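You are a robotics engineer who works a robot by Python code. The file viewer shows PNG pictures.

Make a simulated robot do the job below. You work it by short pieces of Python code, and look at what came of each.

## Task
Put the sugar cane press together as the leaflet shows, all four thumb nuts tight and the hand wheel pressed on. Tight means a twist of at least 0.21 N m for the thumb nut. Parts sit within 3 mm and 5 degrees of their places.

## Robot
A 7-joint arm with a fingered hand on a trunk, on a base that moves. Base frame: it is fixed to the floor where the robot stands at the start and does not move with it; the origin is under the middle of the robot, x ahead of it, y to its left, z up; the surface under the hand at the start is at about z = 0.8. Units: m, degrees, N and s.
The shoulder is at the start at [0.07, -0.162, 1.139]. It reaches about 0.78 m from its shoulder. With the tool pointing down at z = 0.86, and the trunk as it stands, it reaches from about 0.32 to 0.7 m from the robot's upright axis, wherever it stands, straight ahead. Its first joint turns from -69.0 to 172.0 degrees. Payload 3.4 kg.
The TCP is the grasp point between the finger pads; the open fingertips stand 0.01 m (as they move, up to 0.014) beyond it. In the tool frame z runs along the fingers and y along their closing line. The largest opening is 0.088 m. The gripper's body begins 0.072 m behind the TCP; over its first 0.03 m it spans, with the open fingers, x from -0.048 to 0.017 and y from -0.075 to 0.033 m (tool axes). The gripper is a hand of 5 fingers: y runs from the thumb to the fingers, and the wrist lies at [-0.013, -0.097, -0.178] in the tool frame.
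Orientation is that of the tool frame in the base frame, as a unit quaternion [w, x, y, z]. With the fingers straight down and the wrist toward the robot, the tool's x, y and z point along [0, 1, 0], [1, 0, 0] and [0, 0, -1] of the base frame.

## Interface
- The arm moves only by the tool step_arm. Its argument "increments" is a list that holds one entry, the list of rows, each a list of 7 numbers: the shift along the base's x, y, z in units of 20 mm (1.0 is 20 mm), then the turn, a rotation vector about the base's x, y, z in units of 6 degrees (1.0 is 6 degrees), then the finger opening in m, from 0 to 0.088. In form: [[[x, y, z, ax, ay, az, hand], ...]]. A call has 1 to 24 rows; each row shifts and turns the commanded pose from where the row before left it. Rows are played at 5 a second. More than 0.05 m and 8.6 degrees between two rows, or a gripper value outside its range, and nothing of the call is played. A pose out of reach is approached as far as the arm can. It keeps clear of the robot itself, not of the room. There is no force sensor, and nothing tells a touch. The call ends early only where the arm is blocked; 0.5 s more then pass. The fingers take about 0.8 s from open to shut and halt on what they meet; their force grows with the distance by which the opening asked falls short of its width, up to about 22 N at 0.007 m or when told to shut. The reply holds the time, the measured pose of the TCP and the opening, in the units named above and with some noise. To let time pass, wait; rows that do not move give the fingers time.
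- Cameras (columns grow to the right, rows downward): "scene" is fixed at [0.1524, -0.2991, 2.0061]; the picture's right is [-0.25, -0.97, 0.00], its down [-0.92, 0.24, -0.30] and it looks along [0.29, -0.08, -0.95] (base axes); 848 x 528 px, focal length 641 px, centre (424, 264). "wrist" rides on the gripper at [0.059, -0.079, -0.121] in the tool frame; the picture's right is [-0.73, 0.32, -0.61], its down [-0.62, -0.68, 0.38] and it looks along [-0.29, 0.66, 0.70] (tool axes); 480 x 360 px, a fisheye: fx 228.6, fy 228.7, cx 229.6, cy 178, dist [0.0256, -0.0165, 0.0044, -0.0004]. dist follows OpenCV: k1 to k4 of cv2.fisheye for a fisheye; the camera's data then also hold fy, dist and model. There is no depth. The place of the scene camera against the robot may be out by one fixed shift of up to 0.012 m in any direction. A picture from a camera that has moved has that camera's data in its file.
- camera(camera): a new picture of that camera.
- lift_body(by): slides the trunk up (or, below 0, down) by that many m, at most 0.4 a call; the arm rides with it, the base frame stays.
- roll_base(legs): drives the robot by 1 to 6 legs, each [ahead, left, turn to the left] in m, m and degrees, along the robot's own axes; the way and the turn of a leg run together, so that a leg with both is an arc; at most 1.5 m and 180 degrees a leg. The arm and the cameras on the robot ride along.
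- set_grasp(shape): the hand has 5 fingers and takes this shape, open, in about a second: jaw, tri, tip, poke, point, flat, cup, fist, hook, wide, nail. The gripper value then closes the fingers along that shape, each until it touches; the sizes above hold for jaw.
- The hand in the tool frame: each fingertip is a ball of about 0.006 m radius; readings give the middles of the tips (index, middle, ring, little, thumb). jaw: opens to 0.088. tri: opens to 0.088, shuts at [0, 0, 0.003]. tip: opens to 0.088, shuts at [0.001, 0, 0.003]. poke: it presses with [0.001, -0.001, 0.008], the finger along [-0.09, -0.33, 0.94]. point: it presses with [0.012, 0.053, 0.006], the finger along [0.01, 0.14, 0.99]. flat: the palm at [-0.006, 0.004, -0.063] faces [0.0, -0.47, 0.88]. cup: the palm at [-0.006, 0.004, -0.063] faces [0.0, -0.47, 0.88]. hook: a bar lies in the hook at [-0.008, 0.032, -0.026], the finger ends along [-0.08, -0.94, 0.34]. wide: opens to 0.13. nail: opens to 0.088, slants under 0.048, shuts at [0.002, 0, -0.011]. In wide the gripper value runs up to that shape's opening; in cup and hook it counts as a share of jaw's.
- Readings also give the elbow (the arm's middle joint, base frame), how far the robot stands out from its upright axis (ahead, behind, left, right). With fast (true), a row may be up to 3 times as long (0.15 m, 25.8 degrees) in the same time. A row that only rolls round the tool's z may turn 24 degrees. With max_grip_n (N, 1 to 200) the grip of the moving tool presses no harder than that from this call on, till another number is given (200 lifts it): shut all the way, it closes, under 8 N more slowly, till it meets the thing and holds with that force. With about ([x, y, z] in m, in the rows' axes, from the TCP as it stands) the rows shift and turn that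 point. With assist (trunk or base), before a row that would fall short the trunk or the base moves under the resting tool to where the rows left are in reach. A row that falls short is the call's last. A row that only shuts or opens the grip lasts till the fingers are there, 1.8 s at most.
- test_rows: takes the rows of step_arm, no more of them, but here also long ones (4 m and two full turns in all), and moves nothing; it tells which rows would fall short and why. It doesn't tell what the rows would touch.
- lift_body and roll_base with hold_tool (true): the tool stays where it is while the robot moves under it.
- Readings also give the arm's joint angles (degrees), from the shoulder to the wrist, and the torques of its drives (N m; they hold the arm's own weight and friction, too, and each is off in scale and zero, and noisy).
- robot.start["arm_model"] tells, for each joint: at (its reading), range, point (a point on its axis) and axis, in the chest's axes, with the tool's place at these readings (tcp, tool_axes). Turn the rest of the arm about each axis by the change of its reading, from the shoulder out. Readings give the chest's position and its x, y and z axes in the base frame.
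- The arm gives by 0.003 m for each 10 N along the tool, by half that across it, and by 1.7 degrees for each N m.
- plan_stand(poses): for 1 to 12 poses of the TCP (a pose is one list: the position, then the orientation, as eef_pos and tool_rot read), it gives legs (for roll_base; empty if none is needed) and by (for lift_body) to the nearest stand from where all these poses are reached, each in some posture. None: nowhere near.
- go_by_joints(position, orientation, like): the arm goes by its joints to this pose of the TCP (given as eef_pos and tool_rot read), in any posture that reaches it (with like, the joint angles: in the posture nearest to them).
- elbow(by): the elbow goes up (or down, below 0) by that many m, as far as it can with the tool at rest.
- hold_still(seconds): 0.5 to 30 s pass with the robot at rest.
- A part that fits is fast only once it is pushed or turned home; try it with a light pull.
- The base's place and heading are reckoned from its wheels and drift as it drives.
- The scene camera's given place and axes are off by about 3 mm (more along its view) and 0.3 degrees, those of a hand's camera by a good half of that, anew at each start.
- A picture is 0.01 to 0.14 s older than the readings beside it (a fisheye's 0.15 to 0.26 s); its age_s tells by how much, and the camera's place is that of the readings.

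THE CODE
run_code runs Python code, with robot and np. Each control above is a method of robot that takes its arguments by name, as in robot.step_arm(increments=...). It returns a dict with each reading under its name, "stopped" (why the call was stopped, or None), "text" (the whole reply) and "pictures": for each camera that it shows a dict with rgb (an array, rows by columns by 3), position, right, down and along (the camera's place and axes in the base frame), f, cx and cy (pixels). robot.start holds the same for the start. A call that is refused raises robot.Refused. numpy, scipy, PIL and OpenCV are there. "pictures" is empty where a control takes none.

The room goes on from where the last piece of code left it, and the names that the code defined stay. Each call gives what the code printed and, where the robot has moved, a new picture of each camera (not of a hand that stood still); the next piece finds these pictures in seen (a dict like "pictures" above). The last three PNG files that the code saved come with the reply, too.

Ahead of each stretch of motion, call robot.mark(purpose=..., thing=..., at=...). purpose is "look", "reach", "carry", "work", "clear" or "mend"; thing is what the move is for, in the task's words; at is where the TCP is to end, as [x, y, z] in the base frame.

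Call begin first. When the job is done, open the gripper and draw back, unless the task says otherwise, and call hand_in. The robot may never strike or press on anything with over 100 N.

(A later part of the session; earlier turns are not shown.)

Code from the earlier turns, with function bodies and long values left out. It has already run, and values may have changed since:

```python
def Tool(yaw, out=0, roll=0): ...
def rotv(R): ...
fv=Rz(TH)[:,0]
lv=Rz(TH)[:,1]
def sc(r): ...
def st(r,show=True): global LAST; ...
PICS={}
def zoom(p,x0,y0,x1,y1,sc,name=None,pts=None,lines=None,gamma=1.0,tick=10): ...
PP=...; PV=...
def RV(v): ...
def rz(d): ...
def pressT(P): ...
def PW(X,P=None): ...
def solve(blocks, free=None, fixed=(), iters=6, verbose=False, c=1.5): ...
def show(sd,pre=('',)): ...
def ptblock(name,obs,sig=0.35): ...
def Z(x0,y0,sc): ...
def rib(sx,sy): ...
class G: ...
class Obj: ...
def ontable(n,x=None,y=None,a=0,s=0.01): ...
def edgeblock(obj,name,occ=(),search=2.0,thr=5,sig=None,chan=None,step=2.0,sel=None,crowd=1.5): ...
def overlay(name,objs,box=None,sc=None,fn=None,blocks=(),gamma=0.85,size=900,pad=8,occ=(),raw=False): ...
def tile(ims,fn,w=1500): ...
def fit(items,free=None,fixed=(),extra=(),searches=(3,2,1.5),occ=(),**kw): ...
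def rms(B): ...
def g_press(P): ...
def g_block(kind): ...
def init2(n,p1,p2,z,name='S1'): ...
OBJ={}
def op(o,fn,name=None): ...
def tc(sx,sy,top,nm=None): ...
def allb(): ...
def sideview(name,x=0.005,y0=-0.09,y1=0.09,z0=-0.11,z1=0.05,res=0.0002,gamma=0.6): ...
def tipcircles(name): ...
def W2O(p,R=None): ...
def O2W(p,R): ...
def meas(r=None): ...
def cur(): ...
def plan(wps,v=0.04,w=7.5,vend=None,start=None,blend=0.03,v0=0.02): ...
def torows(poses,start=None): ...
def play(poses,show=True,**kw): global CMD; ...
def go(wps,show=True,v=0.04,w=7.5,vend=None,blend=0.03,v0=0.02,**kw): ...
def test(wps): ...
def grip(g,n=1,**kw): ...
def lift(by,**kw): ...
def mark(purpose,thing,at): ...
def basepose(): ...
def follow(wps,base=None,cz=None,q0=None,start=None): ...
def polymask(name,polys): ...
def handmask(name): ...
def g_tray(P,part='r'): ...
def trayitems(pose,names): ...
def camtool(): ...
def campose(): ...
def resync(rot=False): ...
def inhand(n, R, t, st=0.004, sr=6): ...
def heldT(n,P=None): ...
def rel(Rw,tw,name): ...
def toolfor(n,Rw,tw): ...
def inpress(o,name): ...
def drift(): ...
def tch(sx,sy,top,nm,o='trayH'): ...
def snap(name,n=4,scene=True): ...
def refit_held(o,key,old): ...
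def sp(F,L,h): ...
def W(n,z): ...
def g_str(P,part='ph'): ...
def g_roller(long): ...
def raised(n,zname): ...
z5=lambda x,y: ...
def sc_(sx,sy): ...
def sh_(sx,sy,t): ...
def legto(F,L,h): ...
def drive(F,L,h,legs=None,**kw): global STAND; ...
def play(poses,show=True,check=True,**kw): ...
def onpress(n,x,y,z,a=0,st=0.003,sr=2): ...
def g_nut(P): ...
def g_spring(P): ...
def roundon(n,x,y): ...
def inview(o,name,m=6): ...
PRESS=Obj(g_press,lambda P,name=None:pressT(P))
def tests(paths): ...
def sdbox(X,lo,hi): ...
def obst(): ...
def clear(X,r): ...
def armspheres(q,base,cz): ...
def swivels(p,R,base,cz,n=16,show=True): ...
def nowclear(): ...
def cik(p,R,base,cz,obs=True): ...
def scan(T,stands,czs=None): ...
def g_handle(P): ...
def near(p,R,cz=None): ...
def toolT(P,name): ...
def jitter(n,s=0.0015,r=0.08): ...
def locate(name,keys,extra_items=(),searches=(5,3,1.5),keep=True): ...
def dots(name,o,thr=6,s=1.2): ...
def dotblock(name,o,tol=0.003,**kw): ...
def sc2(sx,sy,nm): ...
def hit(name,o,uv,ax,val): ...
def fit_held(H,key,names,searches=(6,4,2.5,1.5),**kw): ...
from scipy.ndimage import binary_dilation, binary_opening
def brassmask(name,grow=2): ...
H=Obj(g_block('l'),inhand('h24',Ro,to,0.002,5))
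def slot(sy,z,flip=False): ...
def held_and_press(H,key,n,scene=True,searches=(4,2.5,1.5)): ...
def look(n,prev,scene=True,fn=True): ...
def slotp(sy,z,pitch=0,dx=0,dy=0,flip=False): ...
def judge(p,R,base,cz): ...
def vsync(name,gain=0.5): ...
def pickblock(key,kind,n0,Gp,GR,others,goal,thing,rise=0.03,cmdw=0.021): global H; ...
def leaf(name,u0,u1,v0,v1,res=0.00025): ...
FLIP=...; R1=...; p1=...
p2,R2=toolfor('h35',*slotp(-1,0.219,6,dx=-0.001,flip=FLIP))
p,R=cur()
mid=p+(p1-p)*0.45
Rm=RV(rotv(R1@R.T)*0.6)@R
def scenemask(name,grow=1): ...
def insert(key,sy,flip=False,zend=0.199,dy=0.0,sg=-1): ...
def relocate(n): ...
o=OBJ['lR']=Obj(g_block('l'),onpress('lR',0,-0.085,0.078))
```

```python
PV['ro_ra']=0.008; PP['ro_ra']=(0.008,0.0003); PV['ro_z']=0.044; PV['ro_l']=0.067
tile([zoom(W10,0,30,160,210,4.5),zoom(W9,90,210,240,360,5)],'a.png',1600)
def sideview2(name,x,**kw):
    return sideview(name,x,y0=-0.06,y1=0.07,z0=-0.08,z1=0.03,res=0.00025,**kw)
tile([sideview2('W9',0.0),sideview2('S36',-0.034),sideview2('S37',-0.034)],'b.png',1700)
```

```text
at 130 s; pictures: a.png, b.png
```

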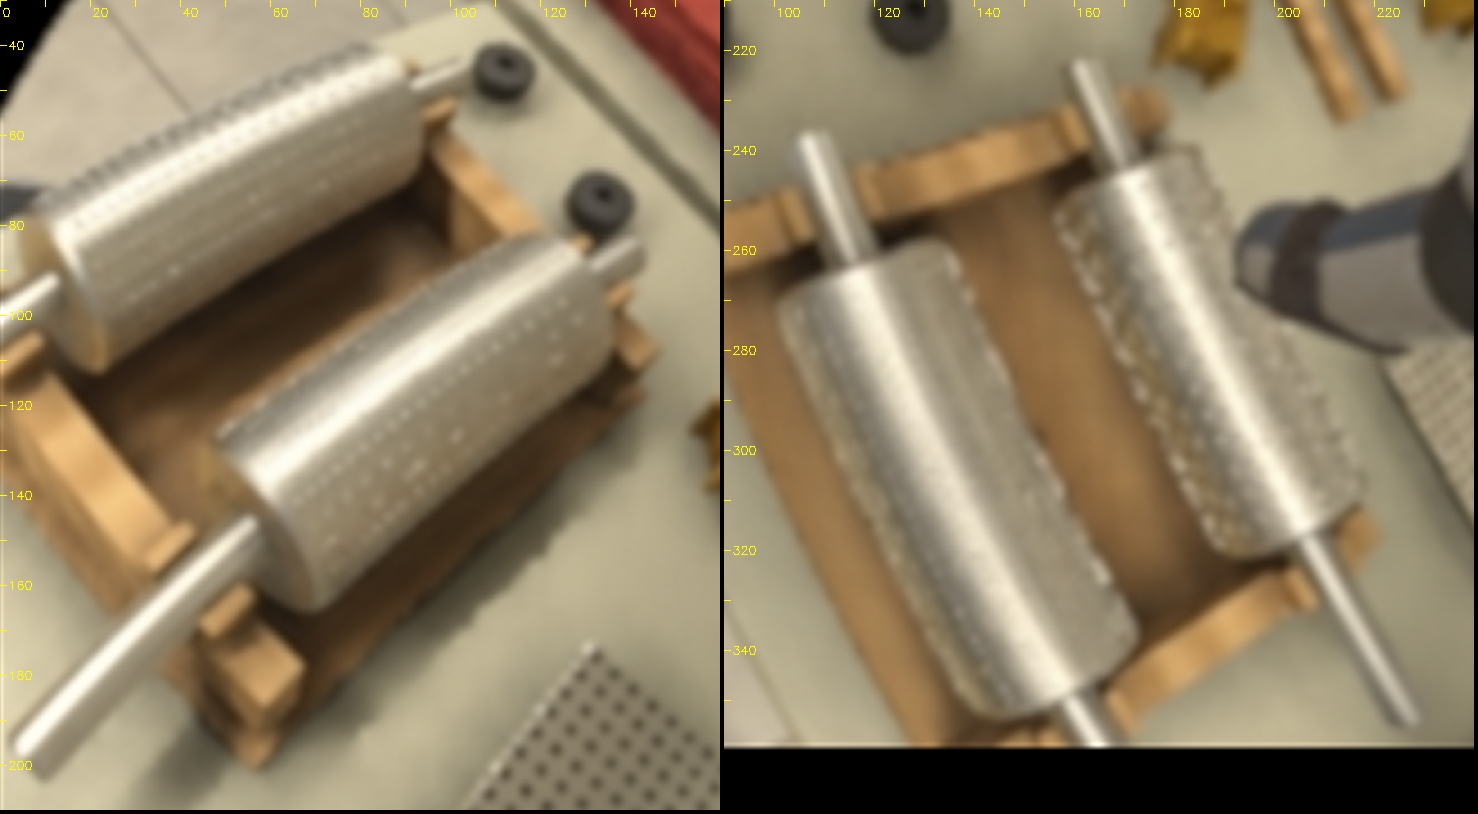

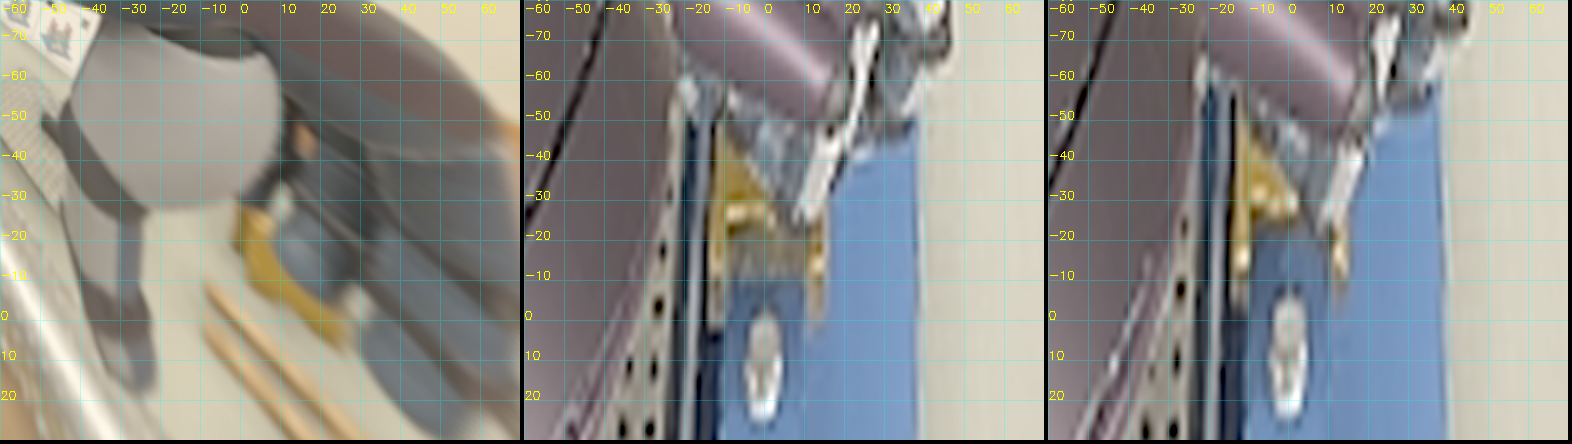

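```python
z10=Z(0,30,4.5); z9=lambda x,y:(90+(x-724)/5,210+y/5); z=Z(135,280,8)
def re(k,s): return op(OBJ[k],lambda P:[0,P['ro_s'] if s>0 else -(P['ro_sl'] if k=='r2' else P['ro_s']),0])
rb=[ptblock('W10',[(re('r2',-1),z10(28,762)),(re('r2',1),z10(637,252))],0.8),ptblock('W9',[(re('r1',1),z9(815,135)),(re('r2',1),z9(1086,63)),(re('r2',-1),z9(1410,720))],0.8),
    ptblock('S7',[(re('r1',1),z(25,650)),(re('r1',-1),z(955,735)),(re('r2',1),z(122,218)),(re('r2',-1),z(1220,317))],0.7)]
sd=solve(rb,free=['r1','r2','ro_'],iters=6); show(sd)
def g_rbody(P):
    g=G(); g.cyl((0,0,0),1,-P['ro_l'],P['ro_l'],P['ro_r'],n=24); return g
RK=dict(thr=6,sil=True)
its=[(Obj(g_rbody,OBJ[k].pose),n,RK) for k in('r1','r2') for n in('S7','W9','W10')]+[(Obj(g_rbody,OBJ['r2'].pose),n,RK) for n in('W0','W11')]
sd,B=fit(its,extra=rb,free=['r1','r2','ro_'],searches=(3,2,1.5)); show(sd); rms(B)
tile([overlay(n,[OBJ['r2'],OBJ['r1']],blocks=B,size=520,box=bx) for n,bx in(('S7',(135,285,295,395)),('W10',(0,30,160,210)),('W9',(90,210,240,360)),('W11',(0,0,200,150)))],'a.png',1600)
```

```text
r1_a=-20.13(0.46)  r1_x=424.6(0.9)  r1_y=55.1(0.8)  r2_a=-20.28(0.28)  r2_x=519.8(0.8)  r2_y=20.7(1.2)  ro_s=106.2(0.8)  ro_sl=150.6(1.5)  ro_z=42.2(1.3)
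r1_a=-20.38(0.22)  r1_x=425.0(0.2)  r1_y=54.5(0.2)  r2_a=-19.89(0.14)  r2_x=518.7(0.2)  r2_y=20.8(0.3)  ro_l=63.1(0.2)  ro_r=27.6(0.1)  ro_s=106.6(0.6)  ro_sl=150.2(0.8)  ro_z=41.0(0.3)
S7:80/0.27 W9:102/0.49 W10:86/0.55 S7:81/0.32 W9:64/0.76 W10:69/0.42 W0:70/0.57 W11:70/0.64
at 130 s; pictures: a.png
```

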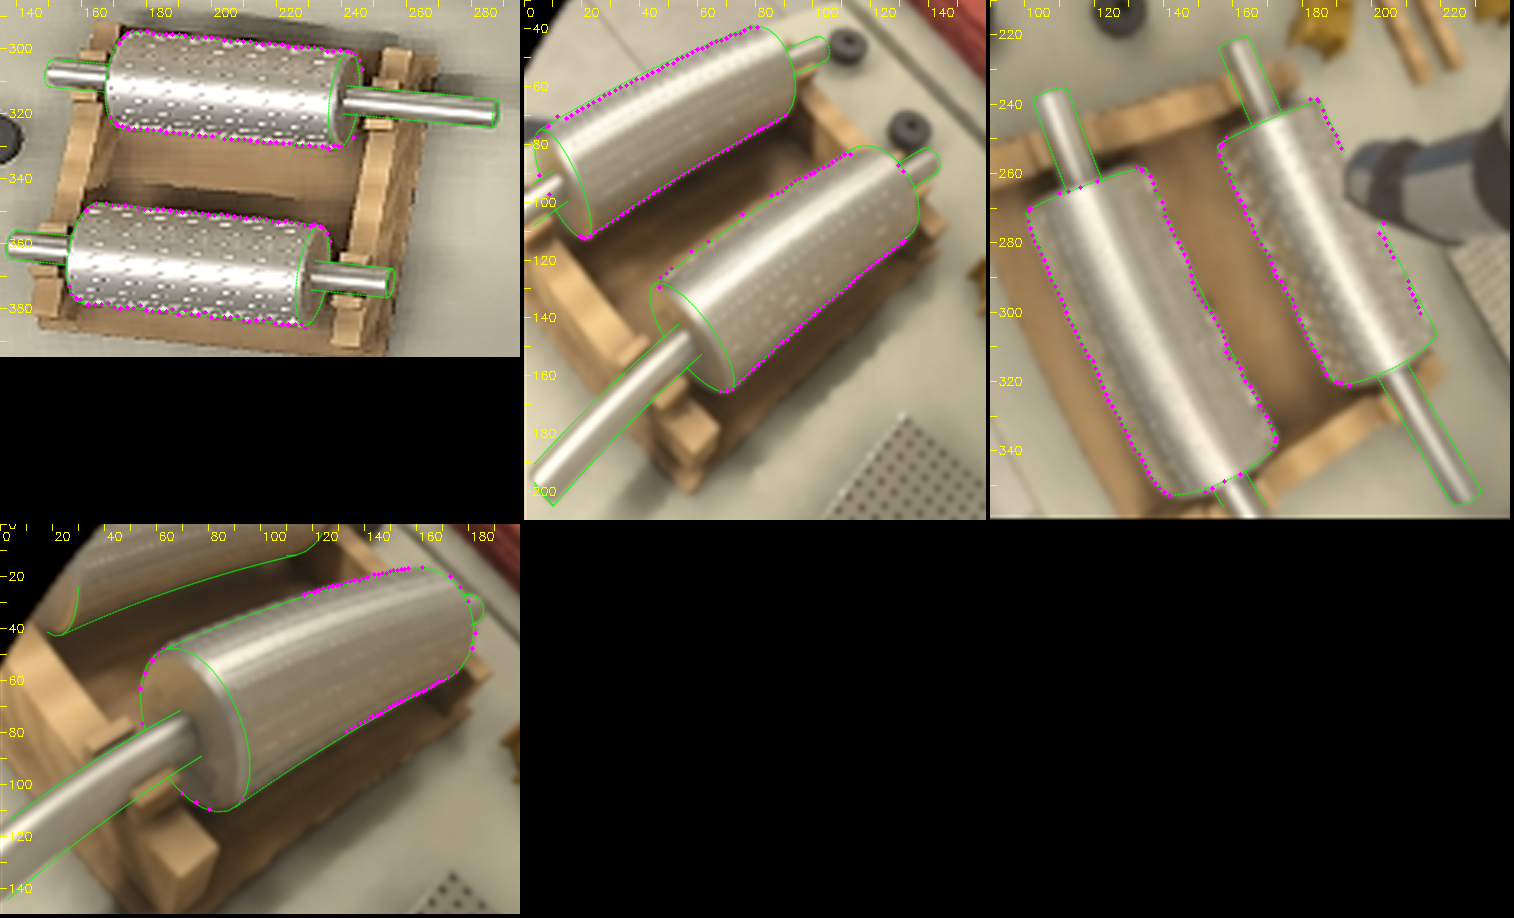

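```python
PP['ro_ra']=(0.007,0.0003); PV['ro_ra']=0.007
p,R=cur()
mark('clear','lower bearing block',p+[0,0,0.09])
lift(0.09)
Rr,tr_=OBJ['r1'].pose(PV); GR=Tool(PV['r1_a']+6); Gp=tr_+[0,0,-0.005]+Rr@[0,0.002,0]
mark('reach','lower roller',Gp)
r=st(robot.set_grasp(shape='jaw')); CMD[2]=0.088
print([judge(Gp+[0,0,z_],GR,basepose(),1.42) for z_ in(0,0.07,0.25)])
p,R=cur()
wps=[(PW([-0.02,0.17,0.275]),Tool(-45),0.078),(Gp+[0,0,0.17],GR,0.078),(Gp+[0,0,0.065],GR,0.078)]
follow([w_[:2] for w_ in wps]); tests([wps])
```

```text
t 131.4 stop None pos [0.3727, -0.3888, 1.0942] q [-0.002, 0.979, -0.173, -0.106] w 0.0379 
  j [44.2, 119.5, -113.2, 102.9, 75.3, -59.0, 138.9] tau [-3.28, 9.35, 2.39, -1.37, -0.26, -0.56, -0.04] elb [0.3057, -0.279, 1.5027] base [0.0431, 0.0789, 39.6] cz 1.4174
  cmd-meas mm [ 1.2 -1.3  0.5]
t 132.3 stop None pos [0.3723, -0.3887, 1.0947] q [-0.001, 0.979, -0.174, -0.106] w 0.0826 
  j [44.2, 119.6, -113.1, 103.0, 75.3, -59.1, 138.9] tau [-2.8, 9.45, 2.13, -1.8, -0.29, -0.54, -0.02] elb [0.3057, -0.279, 1.5027] base [0.0431, 0.0789, 39.6] cz 1.4174
[(25, 114, 114), (16, 184, 184), None]
[ 35 103 -99 142  17 -78 154] err 0.0 0.0 margin 2 j 4 elb [ 0.367 -0.256  1.452]
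[  48   64 -108  137   10  -81  142] err 65.2 18.5 margin 0 j 6 elb [ 0.45  -0.136  1.305]
[  9  53 -71 112  -5 -81 128] err 16.8 4.8 margin 0 j 6 elb [ 0.374 -0.153  1.216]
18 would fall short: row 11, 12, 13, 14, 15, 16, 17, 18 (row 11: joint 4, 6, 7 at its end (1 is at the shoulder); short by 0.017 m and 3.0 degrees; another posture of the arm reaches the last pose; with assist the robot looks for a p
at 132 s; pictures: scene, wrist
```

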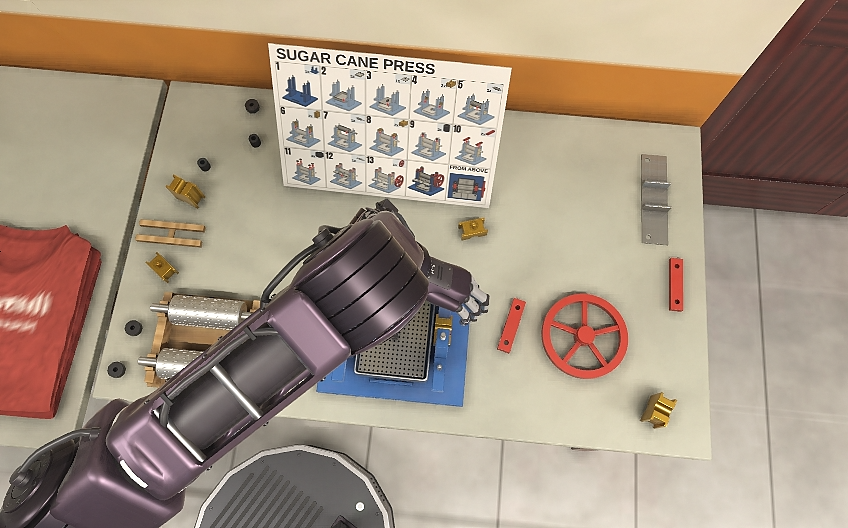

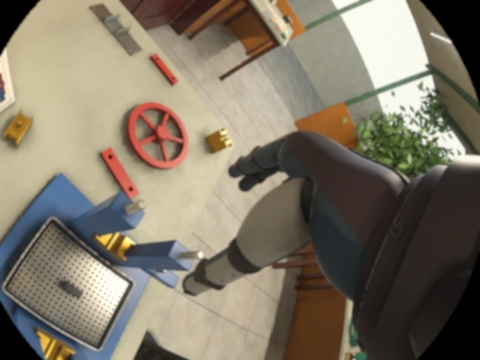

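```python
path=[Gp,Gp+[0,0,0.07],PW([-0.04,0.27,0.23]),PW([0,0.17,0.265]),PW([0,0.08,0.27]),PW([0,0,0.265]),PW([0,0,0.097])]
for s in [(0.012,0.09,0),(0.012,0.09,-15),(0.012,0.15,0),(0.012,0.2,0),(-0.06,0.12,10),(-0.1,0.09,39),(-0.1,0.15,20),(-0.05,0.05,0)]:
    print(s,[[ (judge(p_,GR,sp(*s),cz) or (-1,))[0] for p_ in path] for cz in(1.36,1.42)])
```

```text
(0.012, 0.09, 0) [[16, 2, 4, 9, 10, 17, 41], [25, 14, 5, 14, 17, 23, 53]]
(0.012, 0.09, -15) [[13, 2, 10, 16, 17, 22, 45], [23, 11, 11, 17, 23, 28, 52]]
(0.012, 0.15, 0) [[21, 7, 6, 9, 14, 24, 48], [29, 19, 7, 16, 21, 31, 62]]
(0.012, 0.2, 0) [[25, 12, 5, 12, 20, 33, 53], [34, 25, 12, 18, 26, 39, 56]]
(-0.06, 0.12, 10) [[22, 8, 11, 21, 25, 34, 58], [30, 20, 15, 27, 31, 40, 61]]
(-0.1, 0.09, 39) [[23, 10, 17, 24, 23, 29, 18], [33, 22, 25, 31, 32, 29, 25]]
(-0.1, 0.15, 20) [[24, 13, 18, 28, 36, 34, 30], [34, 23, 24, 35, 42, 39, 47]]
(-0.05, 0.05, 0) [[16, 10, 14, 16, 22, 26, 47], [25, 14, 14, 19, 28, 33, 54]]
at 132 s; pictures: none, as the robot has not moved
```

```python
drive(-0.10,0.10,36)
wps=[(PW([-0.1,0.17,0.275]),Tool(-45),0.078),(Gp+[0,0,0.17],GR,0.078),(Gp+[0,0,0.065],GR,0.078)]
go(wps); print(nowclear())
snap('40'); OCC=[OBJ['r1'],OBJ['r2']]
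rB=lambda k:Obj(g_rbody,OBJ[k].pose)
locate('W40',['press','nA','tB','mL','sA','sB'],[(rB('r1'),'W40',RK),(rB('r2'),'W40',RK)],searches=(8,5,3,1.5))
R,t=toolT(PV,'W40'); print('tool-goal',((t-Gp)*1e3).round(1))
overlay('W40',[OBJ['r1'],OBJ['r2'],PRESS,OBJ['tB']],box=(40,40,330,360),size=700,fn='a.png');
```

```text
t 134.2 stop None pos [0.2439, -0.3618, 1.0945] q [-0.005, 0.973, -0.202, -0.106] w 0.0868 
  j [44.2, 119.5, -113.0, 102.8, 75.4, -59.1, 138.8] tau [-2.43, 8.75, 2.26, -1.53, -0.28, -0.52, 0.01] elb [0.184, -0.2493, 1.5043] base [-0.0596, 0.1222, 36.4] cz 1.4173
resync mm [1.6 0.6 0.9] deg [-0.11  0.12 -0.35]
base F,L [-0.101  0.094  0.   ] 36.1
t 138.6 stop None pos [0.4276, 0.0566, 0.9029] q [-0.001, 0.789, 0.615, 0.002] w 0.0788 
  j [38.7, 60.6, -99.4, 100.4, 6.9, -67.1, 133.4] tau [6.83, 6.99, 3.18, 1.13, -0.46, -0.36, -0.01] elb [0.3323, -0.1077, 1.2781] base [-0.0596, 0.1221, 36.4] cz 1.4168
  rows 18 err mm [-0.5 -0.8  0.2] deg [ 0.23 -0.11 -0.01]
182
W40tx=-0.1(1.5)  W40ty=-0.0(1.5)  W40tz=-1.0(0.4)  st6a=-0.24(0.09)  st6x=-3.4(1.5)  st6y=0.9(1.6)
  rot [-0.03 -0.04 -0.  ] W40:105/0.73 W40:124/1.04 W40:164/0.54 W40:11/0.33 W40:33/0.23 W40:21/0.49 W40:76/1.11
tool-goal [-0.8 -0.3 63.8]
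at 139 s; pictures: scene, wrist, a.png
```

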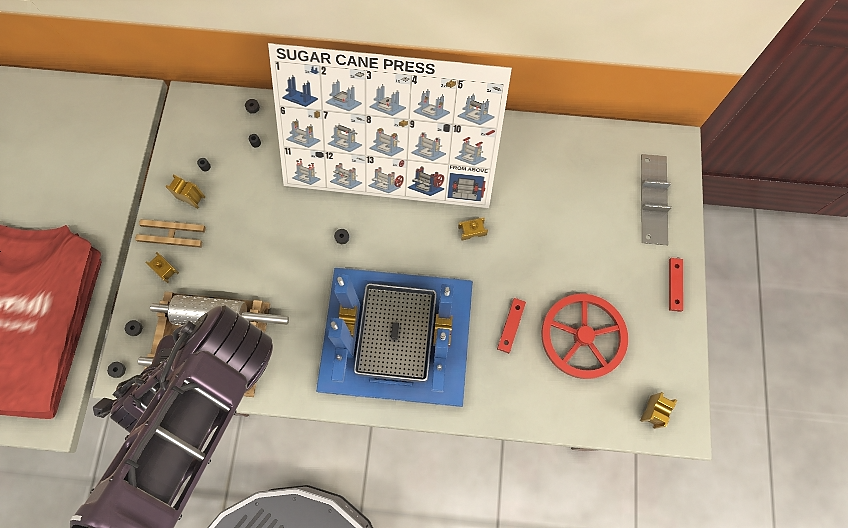

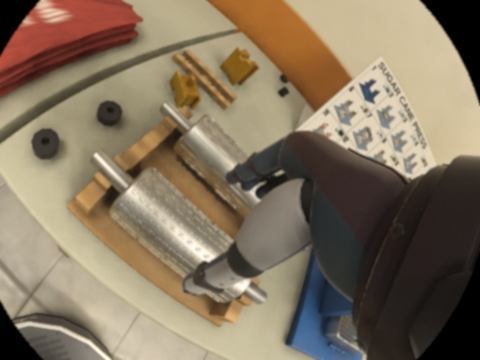

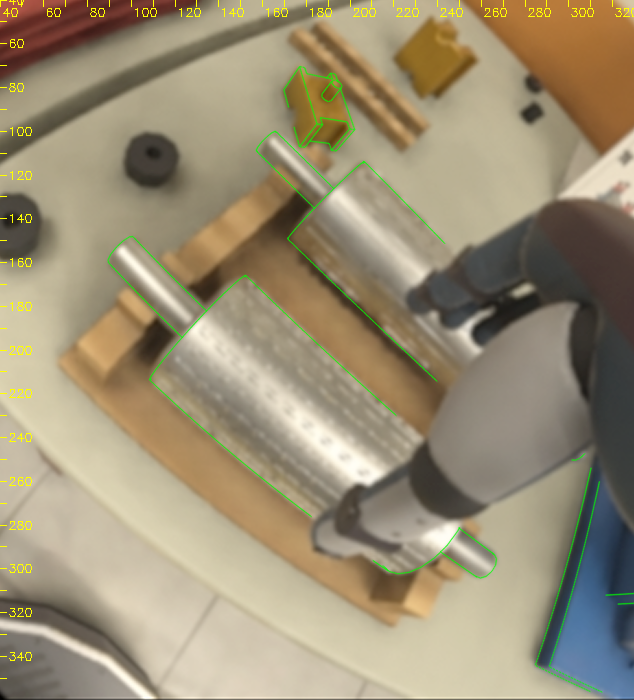

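```python
vsync('W40')
go([(Gp,GR,0.076)],v=0.02,vend=0.008)
snap('41',scene=False); t0=np.array(LAST['joint torques'])
locate('W41',['nC','nD','tB'],[(rB('r1'),'W41',RK),(rB('r2'),'W41',RK)],searches=(5,3,1.5))
Ro,to=rel(*OBJ['r1'].pose(PV),'W41'); print(to); vsync('W41')
grip(0.045); print(LAST['fingertips'])
mark('carry','lower roller',PW([0,0,0.097]))
go([(cur()[0]+[0,0,0.03],None)],v=0.01,v0=0.004); print(LAST['fingertips'])
snap('42'); to[1]=0
def roller_pose(key,R,t,st_=0.004,sr=6):
    pose=inhand(key,R,t,st_,sr); PP[key+'_ry']=(0,0); return pose
H=Obj(g_roller(False),roller_pose('h42',Ro,to))
sd,B=fit([(H,'W42',RK)],free=['h42'],searches=(9,6,4,2.5,1.5)); show(sd); rms(B); print(inpress(H,'W42'))
tile([overlay('W42',[H],size=700,box=(90,70,320,330),blocks=B),overlay('S42',[H],size=500)],'a.png')
```

```text
vsync mm [ 0.4 -0.2 -1.2] deg [ 0.2  -0.1  -0.06]
t 139.8 stop None pos [0.4277, 0.0567, 0.8394] q [-0.001, 0.789, 0.615, 0.002] w 0.0773 
  j [32.8, 51.4, -98.3, 83.3, 3.4, -59.2, 136.9] tau [6.13, 6.54, 2.77, 1.02, -0.47, -0.47, 0.01] elb [0.3187, -0.0778, 1.2341] base [-0.0596, 0.1221, 36.4] cz 1.4168
  rows 4 err mm [-1.7 -0.8  1.7] deg [ 0.23 -0.11  0.01]
W41tx=-0.3(0.2)  W41ty=1.4(0.2)  W41tz=0.0(0.2)
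  rot [-0.09 -0.1  -0.  ] W41:45/0.62 W41:62/0.20 W41:86/1.39 W41:27/0.15 W41:12/1.06
[-0.0024  0.0001 -0.0042]
vsync mm [-0.2  0.5  0.8] deg [ 0.12 -0.19  0.12]
t 141.3 stop None pos [0.4273, 0.0567, 0.8376] q [-0.001, 0.788, 0.615, 0.002] w 0.045 
  j [32.8, 51.4, -98.3, 83.3, 3.4, -59.2, 136.9] tau [7.86, 7.45, 3.37, -0.11, -0.62, -0.7, 0.06] elb [0.3187, -0.0778, 1.2341] base [-0.0596, 0.1221, 36.4] cz 1.4168
  rows 1 err mm [-2.  -1.  -0.5] deg [ 0.17 -0.02  0.02]
[[0.0055, 0.029, 0.0036], [-0.0093, 0.0276, 0.0034], [-0.0233, 0.0282, 0.0004], [-0.0355, 0.0281, -0.0095], [0.0, -0.0299, 0.0032]]
t 143.4 stop None pos [0.4286, 0.0571, 0.8691] q [0.0, 0.789, 0.615, 0.003] w 0.0444 
  j [36.2, 55.8, -99.8, 91.9, 5.1, -63.3, 135.8] tau [6.23, 6.33, 3.13, 0.97, -0.41, -0.41, 0.03] elb [0.3292, -0.0888, 1.2536] base [-0.0596, 0.1221, 36.4] cz 1.417
  rows 4 err mm [-0.7 -0.6  1. ] deg [ 0.15 -0.18 -0.05]
[[0.005, 0.0281, 0.0034], [-0.0087, 0.0282, 0.0036], [-0.0233, 0.0287, -0.0003], [-0.0354, 0.0308, -0.0109], [0.0005, -0.0288, 0.0022]]
h42_rx=-1.96(0.98)  h42_rz=-1.00(0.69)  h42_tx=0.2(0.7)  h42_ty=-2.1(0.3)  h42_tz=-4.1(1.1)
W42:44/0.80
(array([-100.7,  346.9,   67. ]), array([-1.9,  0.1, -1.4]))
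at 143 s; pictures: scene, wrist, a.png
```

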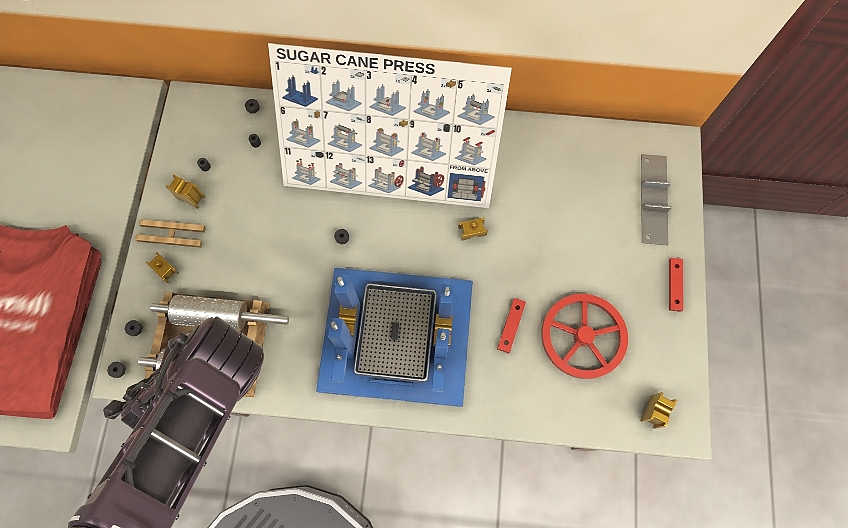

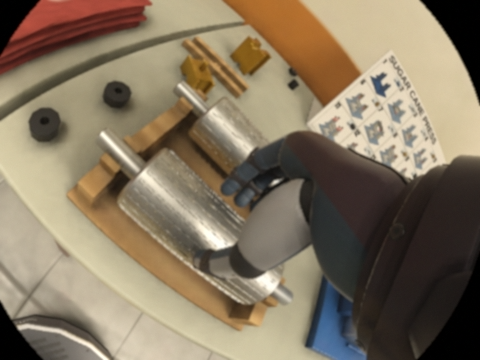

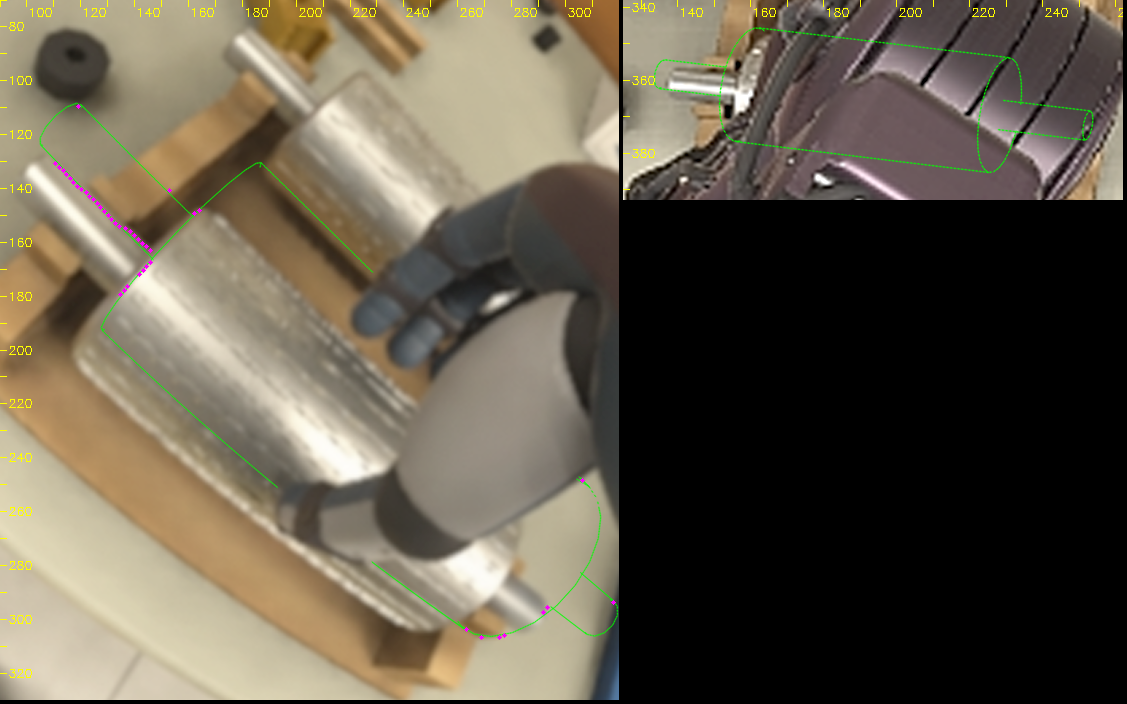

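```python
mark('mend','lower roller',Gp)
OBJ['r1b']=o=Obj(g_roller(False),raised('r1b','ro_z')); ontable('r1b',PV['r1_x'],PV['r1_y'],PV['r1_a'],0.003)
locate('W42',['nC','nD','tB','press','mL'],[(rB('r2'),'W42',RK)],searches=(4,2.5,1.5))
sd,B=fit([(rB('r1b'),'W42',RK)],free=['r1b'],searches=(4,2.5,1.5)); show(sd); print(PV['r1_x'],PV['r1_y'],PV['r1_a'])
Rr,tr_=o.pose(PV); Gp=tr_+[0,0,-0.006]+Rr@[0,0.002,0]; vsync('W42')
grip(0.074,show=False)
go([(Gp,GR,0.074)],v=0.015,vend=0.008)
snap('43',scene=False); t0=np.array(LAST['joint torques'])
locate('W43',['nC','nD','tB'],[(rB('r1b'),'W43',RK),(rB('r2'),'W43',RK)],searches=(4,2.5,1.5))
Ro,to=rel(*o.pose(PV),'W43'); print(to)
grip(0.0); print(LAST['fingertips'])
mark('carry','lower roller',PW([0,0,0.097]))
go([(cur()[0]+[0,0,0.025],None)],v=0.008,v0=0.004); print(LAST['fingertips'])
snap('44'); to[1]=0
H=Obj(g_roller(False),roller_pose('h44',Ro,to))
sd,B=fit([(H,'W44',RK)],free=['h44'],searches=(9,6,4,2.5,1.5)); show(sd); rms(B); print(inpress(H,'W44'))
tile([overlay('W44',[H],size=700,box=(90,70,330,330),blocks=B)],'a.png')
```

```text
W42tx=1.4(0.2)  W42ty=1.2(0.3)  W42tz=-1.0(0.3)
  rot [-0.11 -0.05  0.11] W42:39/0.69 W42:57/0.30 W42:87/1.45 W42:76/0.96 W42:167/0.38 W42:64/0.91
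r1b_a=-21.14(1.34)  r1b_x=424.3(1.1)  r1b_y=54.7(0.6)
0.4249561794758922 0.054525367735933146 -20.379070868070052
vsync mm [-0.7  0.6 -0.3] deg [ 0.06 -0.04 -0.04]
t 145.8 stop None pos [0.4279, 0.0557, 0.8376] q [0.001, 0.789, 0.614, -0.002] w 0.074 
  j [33.4, 51.3, -99.2, 83.3, 4.1, -59.5, 136.8] tau [6.4, 5.71, 3.06, 0.47, -0.5, -0.28, 0.05] elb [0.3188, -0.0778, 1.2351] base [-0.0596, 0.1221, 36.4] cz 1.417
  rows 3 err mm [-0.8 -1.9  0.9] deg [-0.23  0.11 -0.08]
W43tx=-2.4(0.2)  W43ty=1.5(0.2)  W43tz=1.3(0.3)
  rot [-0.14  0.08  0.05] W43:44/1.69 W43:62/0.32 W43:70/0.34 W43:24/0.65 W43:10/0.53
[-0.0003  0.0017 -0.0043]
t 147.1 stop None pos [0.4286, 0.0552, 0.8386] q [0.001, 0.789, 0.614, -0.002] w 0.0494 
  j [33.5, 51.4, -99.2, 83.3, 4.0, -59.4, 136.8] tau [6.06, 5.31, 2.56, 1.42, -0.14, 0.01, -0.02] elb [0.3188, -0.0778, 1.2351] base [-0.0596, 0.1221, 36.4] cz 1.417
  rows 1 err mm [-0.1 -2.4  1.9] deg [-0.23  0.11 -0.08]
[[0.005, 0.0288, 0.0046], [-0.0088, 0.027, 0.0039], [-0.0233, 0.0275, 0.0001], [-0.0347, 0.0255, -0.0109], [-0.0004, -0.0356, 0.0031]]
t 148.4 stop None pos [0.4291, 0.0552, 0.8626] q [0.001, 0.789, 0.614, -0.002] w 0.0404 
  j [35.3, 55.0, -99.0, 90.4, 5.2, -63.1, 135.2] tau [10.4, 7.67, 5.27, 1.27, -1.16, -1.04, 0.1] elb [0.3265, -0.0883, 1.2524] base [-0.0596, 0.1221, 36.4] cz 1.4161
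  rows 4 err mm [ 0.4 -2.4  0.9] deg [-0.23  0.11 -0.08]
[[0.0034, 0.0273, 0.003], [-0.0089, 0.0255, 0.0026], [-0.0233, 0.0247, -0.0006], [-0.0362, 0.0231, -0.0103], [0.0017, -0.0316, 0.0027]]
h44_rx=-1.42(0.36)  h44_rz=-0.97(0.27)  h44_tx=-1.8(0.3)  h44_ty=-0.0(0.1)  h44_tz=0.1(0.4)
W44:64/0.52
(array([-100.8,  350.3,   64.9]), array([-1.5,  0. , -2. ]))
at 148 s; pictures: scene, wrist, a.png
```

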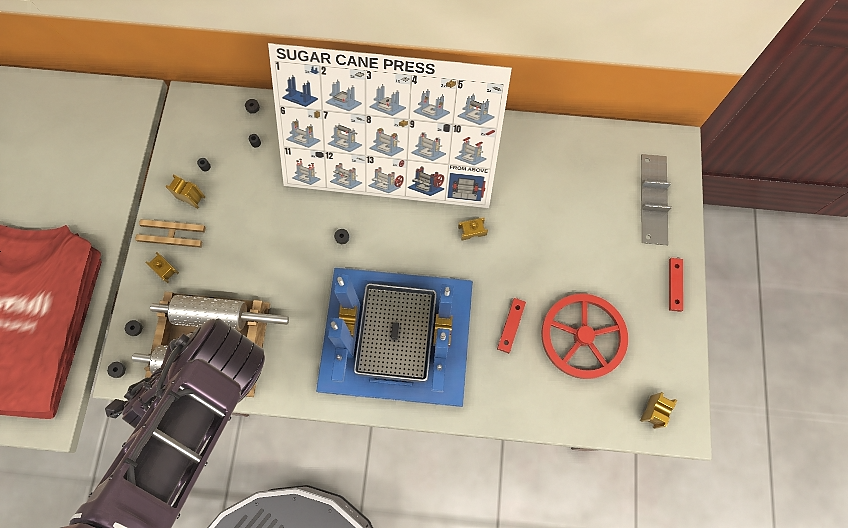

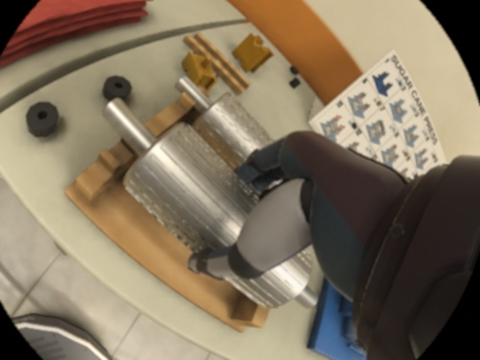

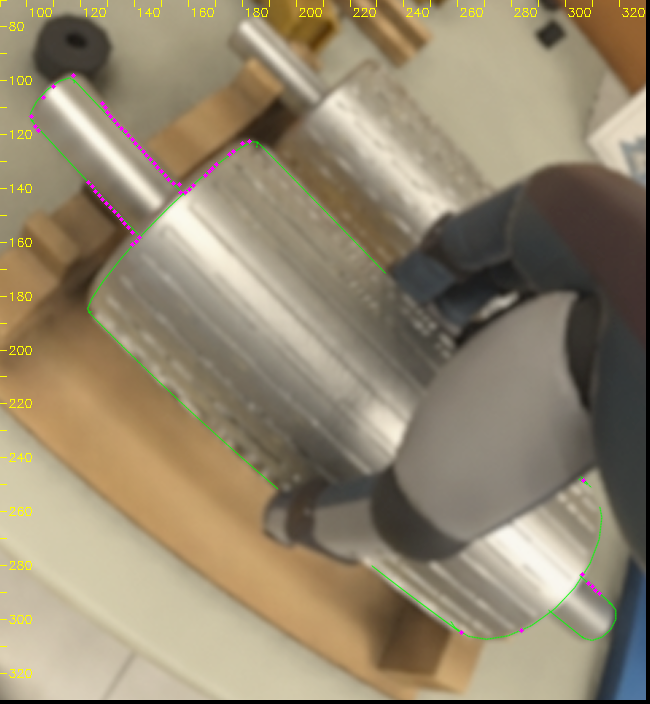

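```python
vsync('W44')
def rollat(key,x,y,z,yaw=0):
    Rp,tp=pressT(PV); return toolfor(key,Rp@rz(yaw),PW([x,y,z]))
wps=[rollat('h44',-0.095,0.335,0.14),rollat('h44',-0.04,0.26,0.255),rollat('h44',0,0.15,0.277),rollat('h44',0,0,0.275)]
go(wps,v=0.028,v0=0.008,vend=0.008); print(LAST['fingertips'])
def rlook(n,prev,searches=(6,4,2.5,1.5),scene=True,fig=True):
    global OCC
    snap(n); H.pose=roller_pose('h'+n,*heldT('h'+prev),0.003,3); OCC=[H,OBJ['trayP']]
    sd,B=fit([(H,'W'+n,RK)],free=['h'+n],searches=searches,occ=[PRESS]); show(sd); rms(B)
    locate('W'+n,['press'],searches=(4,2.5,1.5)); print('IN PRESS',*inpress(H,'W'+n))
    if fig: tile([overlay('W'+n,[H,PRESS],size=700,box=(60,70,330,340),blocks=B),overlay('S'+n,[H,PRESS],size=600)],'a.png')
rlook('45','44')
```

```text
vsync mm [-0.2 -1.9  0.6] deg [-0.35  0.1  -0.04]
t 153.2 stop None pos [0.4035, -0.3094, 1.0746] q [-0.007, 0.778, 0.628, 0.01] w 0.0378 
  j [67.7, 121.5, -126.1, 94.7, -5.9, -5.9, 118.7] tau [-2.77, 7.09, 7.21, -2.36, -0.11, -0.72, 0.13] elb [0.1471, -0.2674, 1.4663] base [-0.0596, 0.1221, 36.4] cz 1.4266
  rows 19 err mm [-0.1 -1.6  2.3] deg [0.25 0.03 0.04]
[[0.0066, 0.0261, 0.003], [-0.0089, 0.0255, 0.0026], [-0.0243, 0.0252, 0.0005], [-0.0352, 0.0229, -0.0101], [-0.0005, -0.0324, 0.0031]]
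h45_rx=-0.82(0.72)  h45_rz=0.71(0.45)  h45_tx=-0.3(0.4)  h45_ty=0.5(0.2)  h45_tz=-0.1(0.7)
W45:50/0.97
W45tx=0.7(0.3)  W45ty=-0.2(0.3)  W45tz=-3.0(0.3)
  rot [-0.07  0.04 -0.03] W45:532/0.36
IN PRESS [  1.1  -1.1 275.4] [-0.5  0.2  0.8]
at 153 s; pictures: scene, wrist, a.png
```

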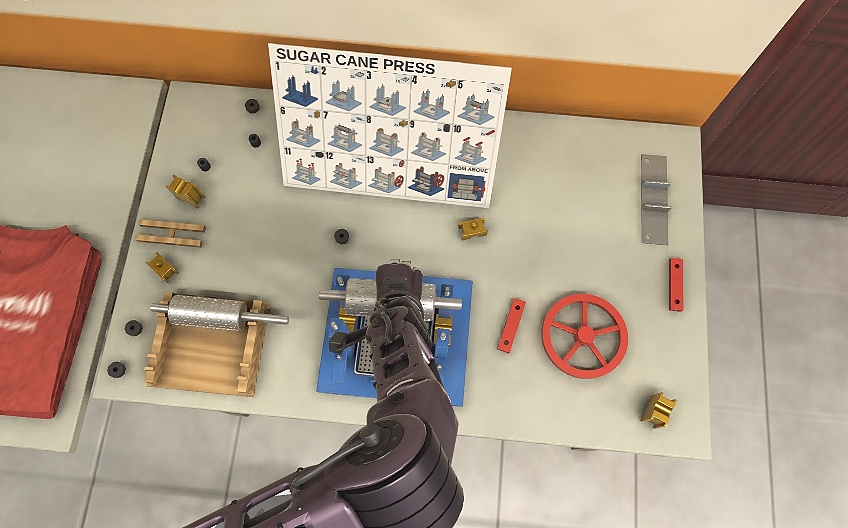

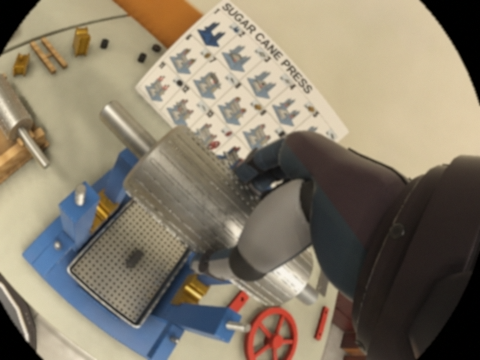

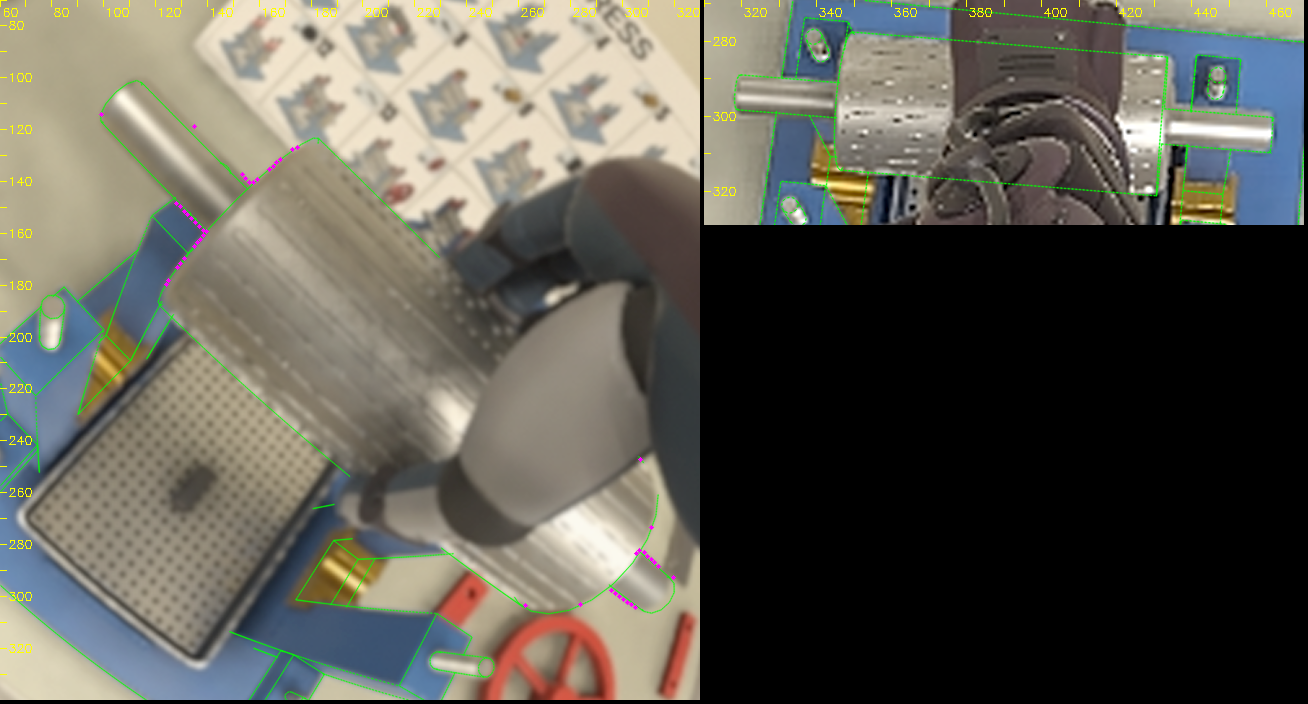

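```python
vsync('W45')
a=rollat('h45',0,0,0.24); b_=rollat('h45',0,0,0.116); print(near(*b_))
go([a,b_],v=0.022,vend=0.006,blend=0.01); print(nowclear())
rlook('46','45',searches=(3,2,1.5))
```

```text
vsync mm [ 0.7 -1.9  0.5] deg [0.34 0.13 0.05]
(array([  21.,   75., -129.,   60.,  -61.,  -39., -140.]), 18, array([21., 21., 21.]), array([ 0.276, -0.189,  1.325]))
t 156.4 stop None pos [0.4028, -0.3085, 0.9135] q [-0.007, 0.781, 0.624, 0.016] w 0.0376 
  j [134.2, 140.3, -146.8, 64.9, 74.4, -19.1, -8.2] tau [-3.4, -11.67, 7.93, 2.75, 0.12, 1.51, 0.14] elb [0.1011, -0.217, 1.2464] base [-0.0596, 0.1221, 36.4] cz 1.421
  rows 9 err mm [-0.9 -0.2  0. ] deg [-0.08 -0.22  0.17]
22
h46_rx=1.21(0.99)  h46_rz=1.01(0.75)  h46_tx=-0.5(0.7)  h46_ty=-0.3(0.2)  h46_tz=1.2(0.9)
W46:36/0.41
W46tx=2.2(0.2)  W46ty=1.2(0.1)  W46tz=-0.8(0.1)
  rot [-0.01  0.12  0.03] W46:774/0.45
IN PRESS [ -0.9   0.1 115.6] [ 1.3 -0.3  1.3]
at 156 s; pictures: scene, wrist, a.png
```

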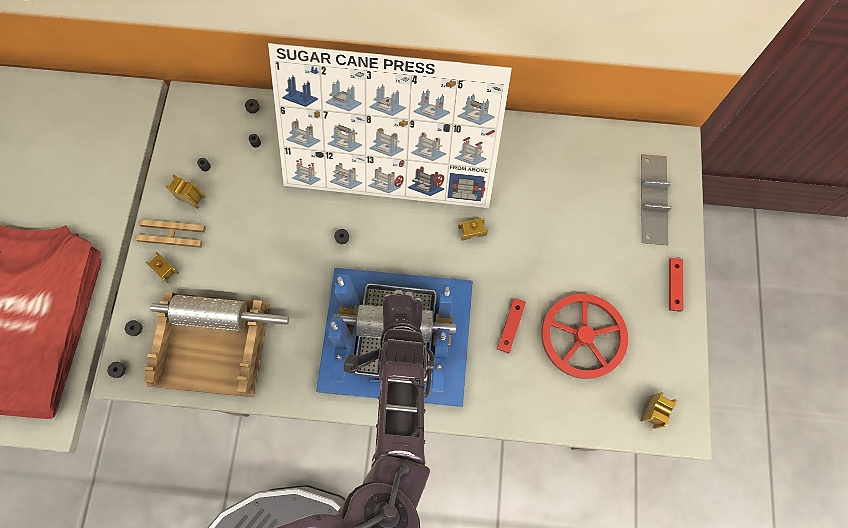

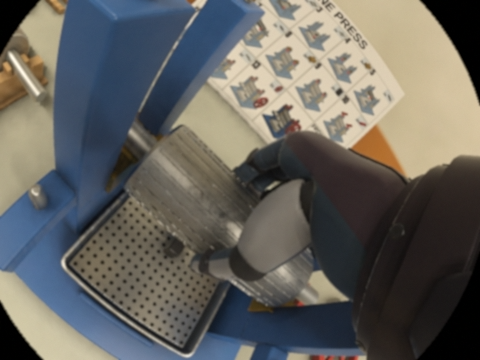

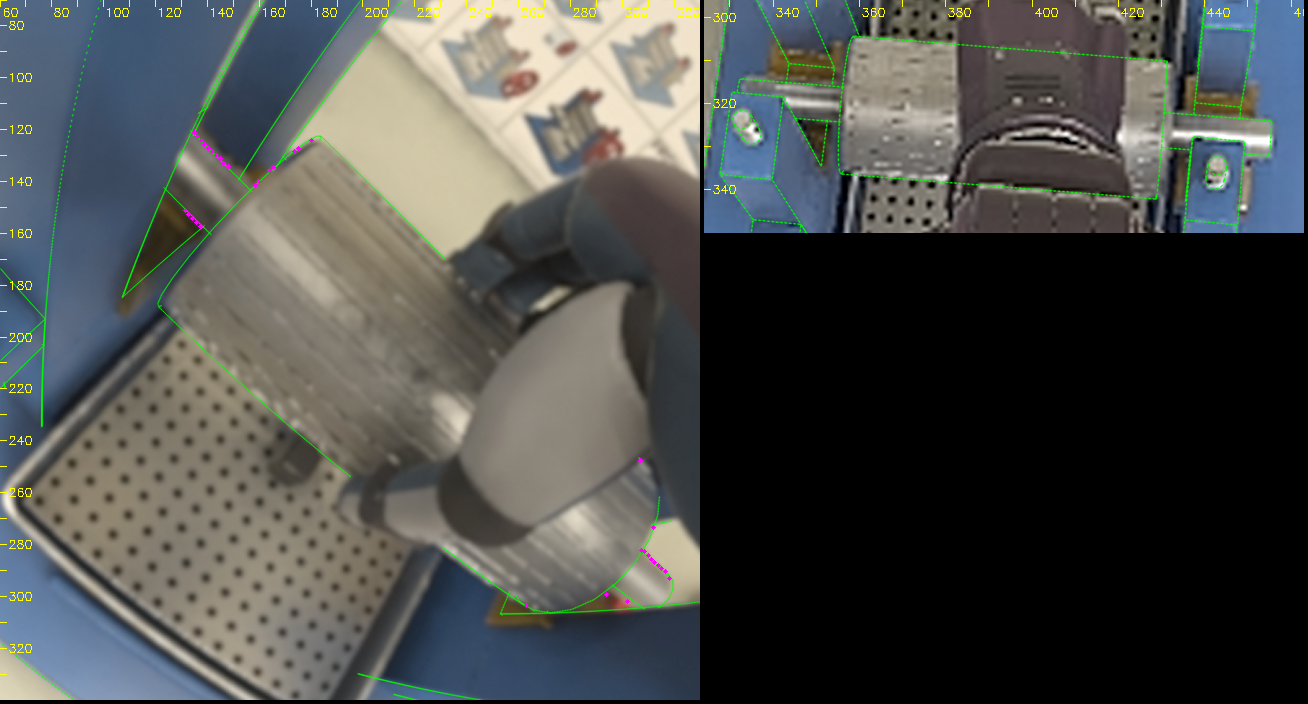

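```python
p,R=cur(); pos,_=inpress(H,'W46')
go([(p+[0,0,-(pos[2]-101)*1e-3]-fv*pos[0]*1e-3*0.7,None)],v=0.006,vend=0.003)
rlook('47','46',searches=(3,2,1.5),fig=False)
grip(0.076); print(LAST['fingertips'])
snap('48')
o=OBJ['r1P']=Obj(g_roller(False),onpress('r1P',0,0,0.1005)); PP['r1P_ry']=(0,0)
OCC=[o,OBJ['trayP']]; locate('W48',['press'],searches=(4,2.5,1.5))
sd,B=fit([(o,'W48',RK)],free=['r1P'],searches=(3,2,1.5),occ=[PRESS]); show(sd); rms(B)
tile([overlay('W48',[o,PRESS],size=600,box=(60,70,330,340),blocks=B),overlay('S48',[o,PRESS],size=800)],'a.png')
```

```text
t 157.2 stop None pos [0.4037, -0.3082, 0.9001] q [-0.006, 0.782, 0.623, 0.017] w 0.0376 
  j [137.7, 140.6, -148.0, 60.6, 78.7, -18.6, -14.7] tau [-2.8, -10.34, 6.86, 1.69, 0.12, 1.07, 0.01] elb [0.1114, -0.2121, 1.236] base [-0.0596, 0.1221, 36.4] cz 1.4208
  rows 3 err mm [-0.6  0.3  1.2] deg [-0.1  -0.38  0.01]
h47_rx=-0.93(1.01)  h47_rz=-0.73(0.78)  h47_tx=0.8(0.7)  h47_ty=-1.1(0.2)  h47_tz=-0.3(0.9)
W47:45/0.24
W47tx=-0.1(0.2)  W47ty=0.2(0.1)  W47tz=1.4(0.2)
  rot [0.04 0.09 0.01] W47:735/0.41
IN PRESS [  1.1  -1.1 104.2] [ 0.4 -0.4  0.5]
t 158.6 stop None pos [0.4027, -0.3071, 0.8981] q [-0.008, 0.782, 0.623, 0.015] w 0.0751 
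  j [138.7, 140.8, -147.8, 59.4, 79.6, -19.3, -16.6] tau [-3.54, -7.6, 4.06, 1.29, -0.07, 0.39, 0.02] elb [0.1103, -0.212, 1.232] base [-0.0596, 0.1221, 36.4] cz 1.4207
  rows 1 err mm [-1.6  1.4 -0.8] deg [-0.06 -0.06  0.01]
[[0.0045, 0.0436, 0.0026], [-0.0105, 0.044, 0.0031], [-0.0226, 0.044, -0.0002], [-0.0363, 0.0436, -0.0138], [0.0004, -0.0459, 0.0024]]
W48tx=1.4(0.2)  W48ty=1.3(0.2)  W48tz=-0.9(0.2)
  rot [-0.09  0.01  0.12] W48:716/0.50
r1P_rx=1.74(0.95)  r1P_rz=-0.51(0.74)  r1P_tx=-0.5(0.8)  r1P_ty=-0.5(0.3)  r1P_tz=102.0(1.0)
W48:48/0.68
at 159 s; pictures: scene, wrist, a.png
```

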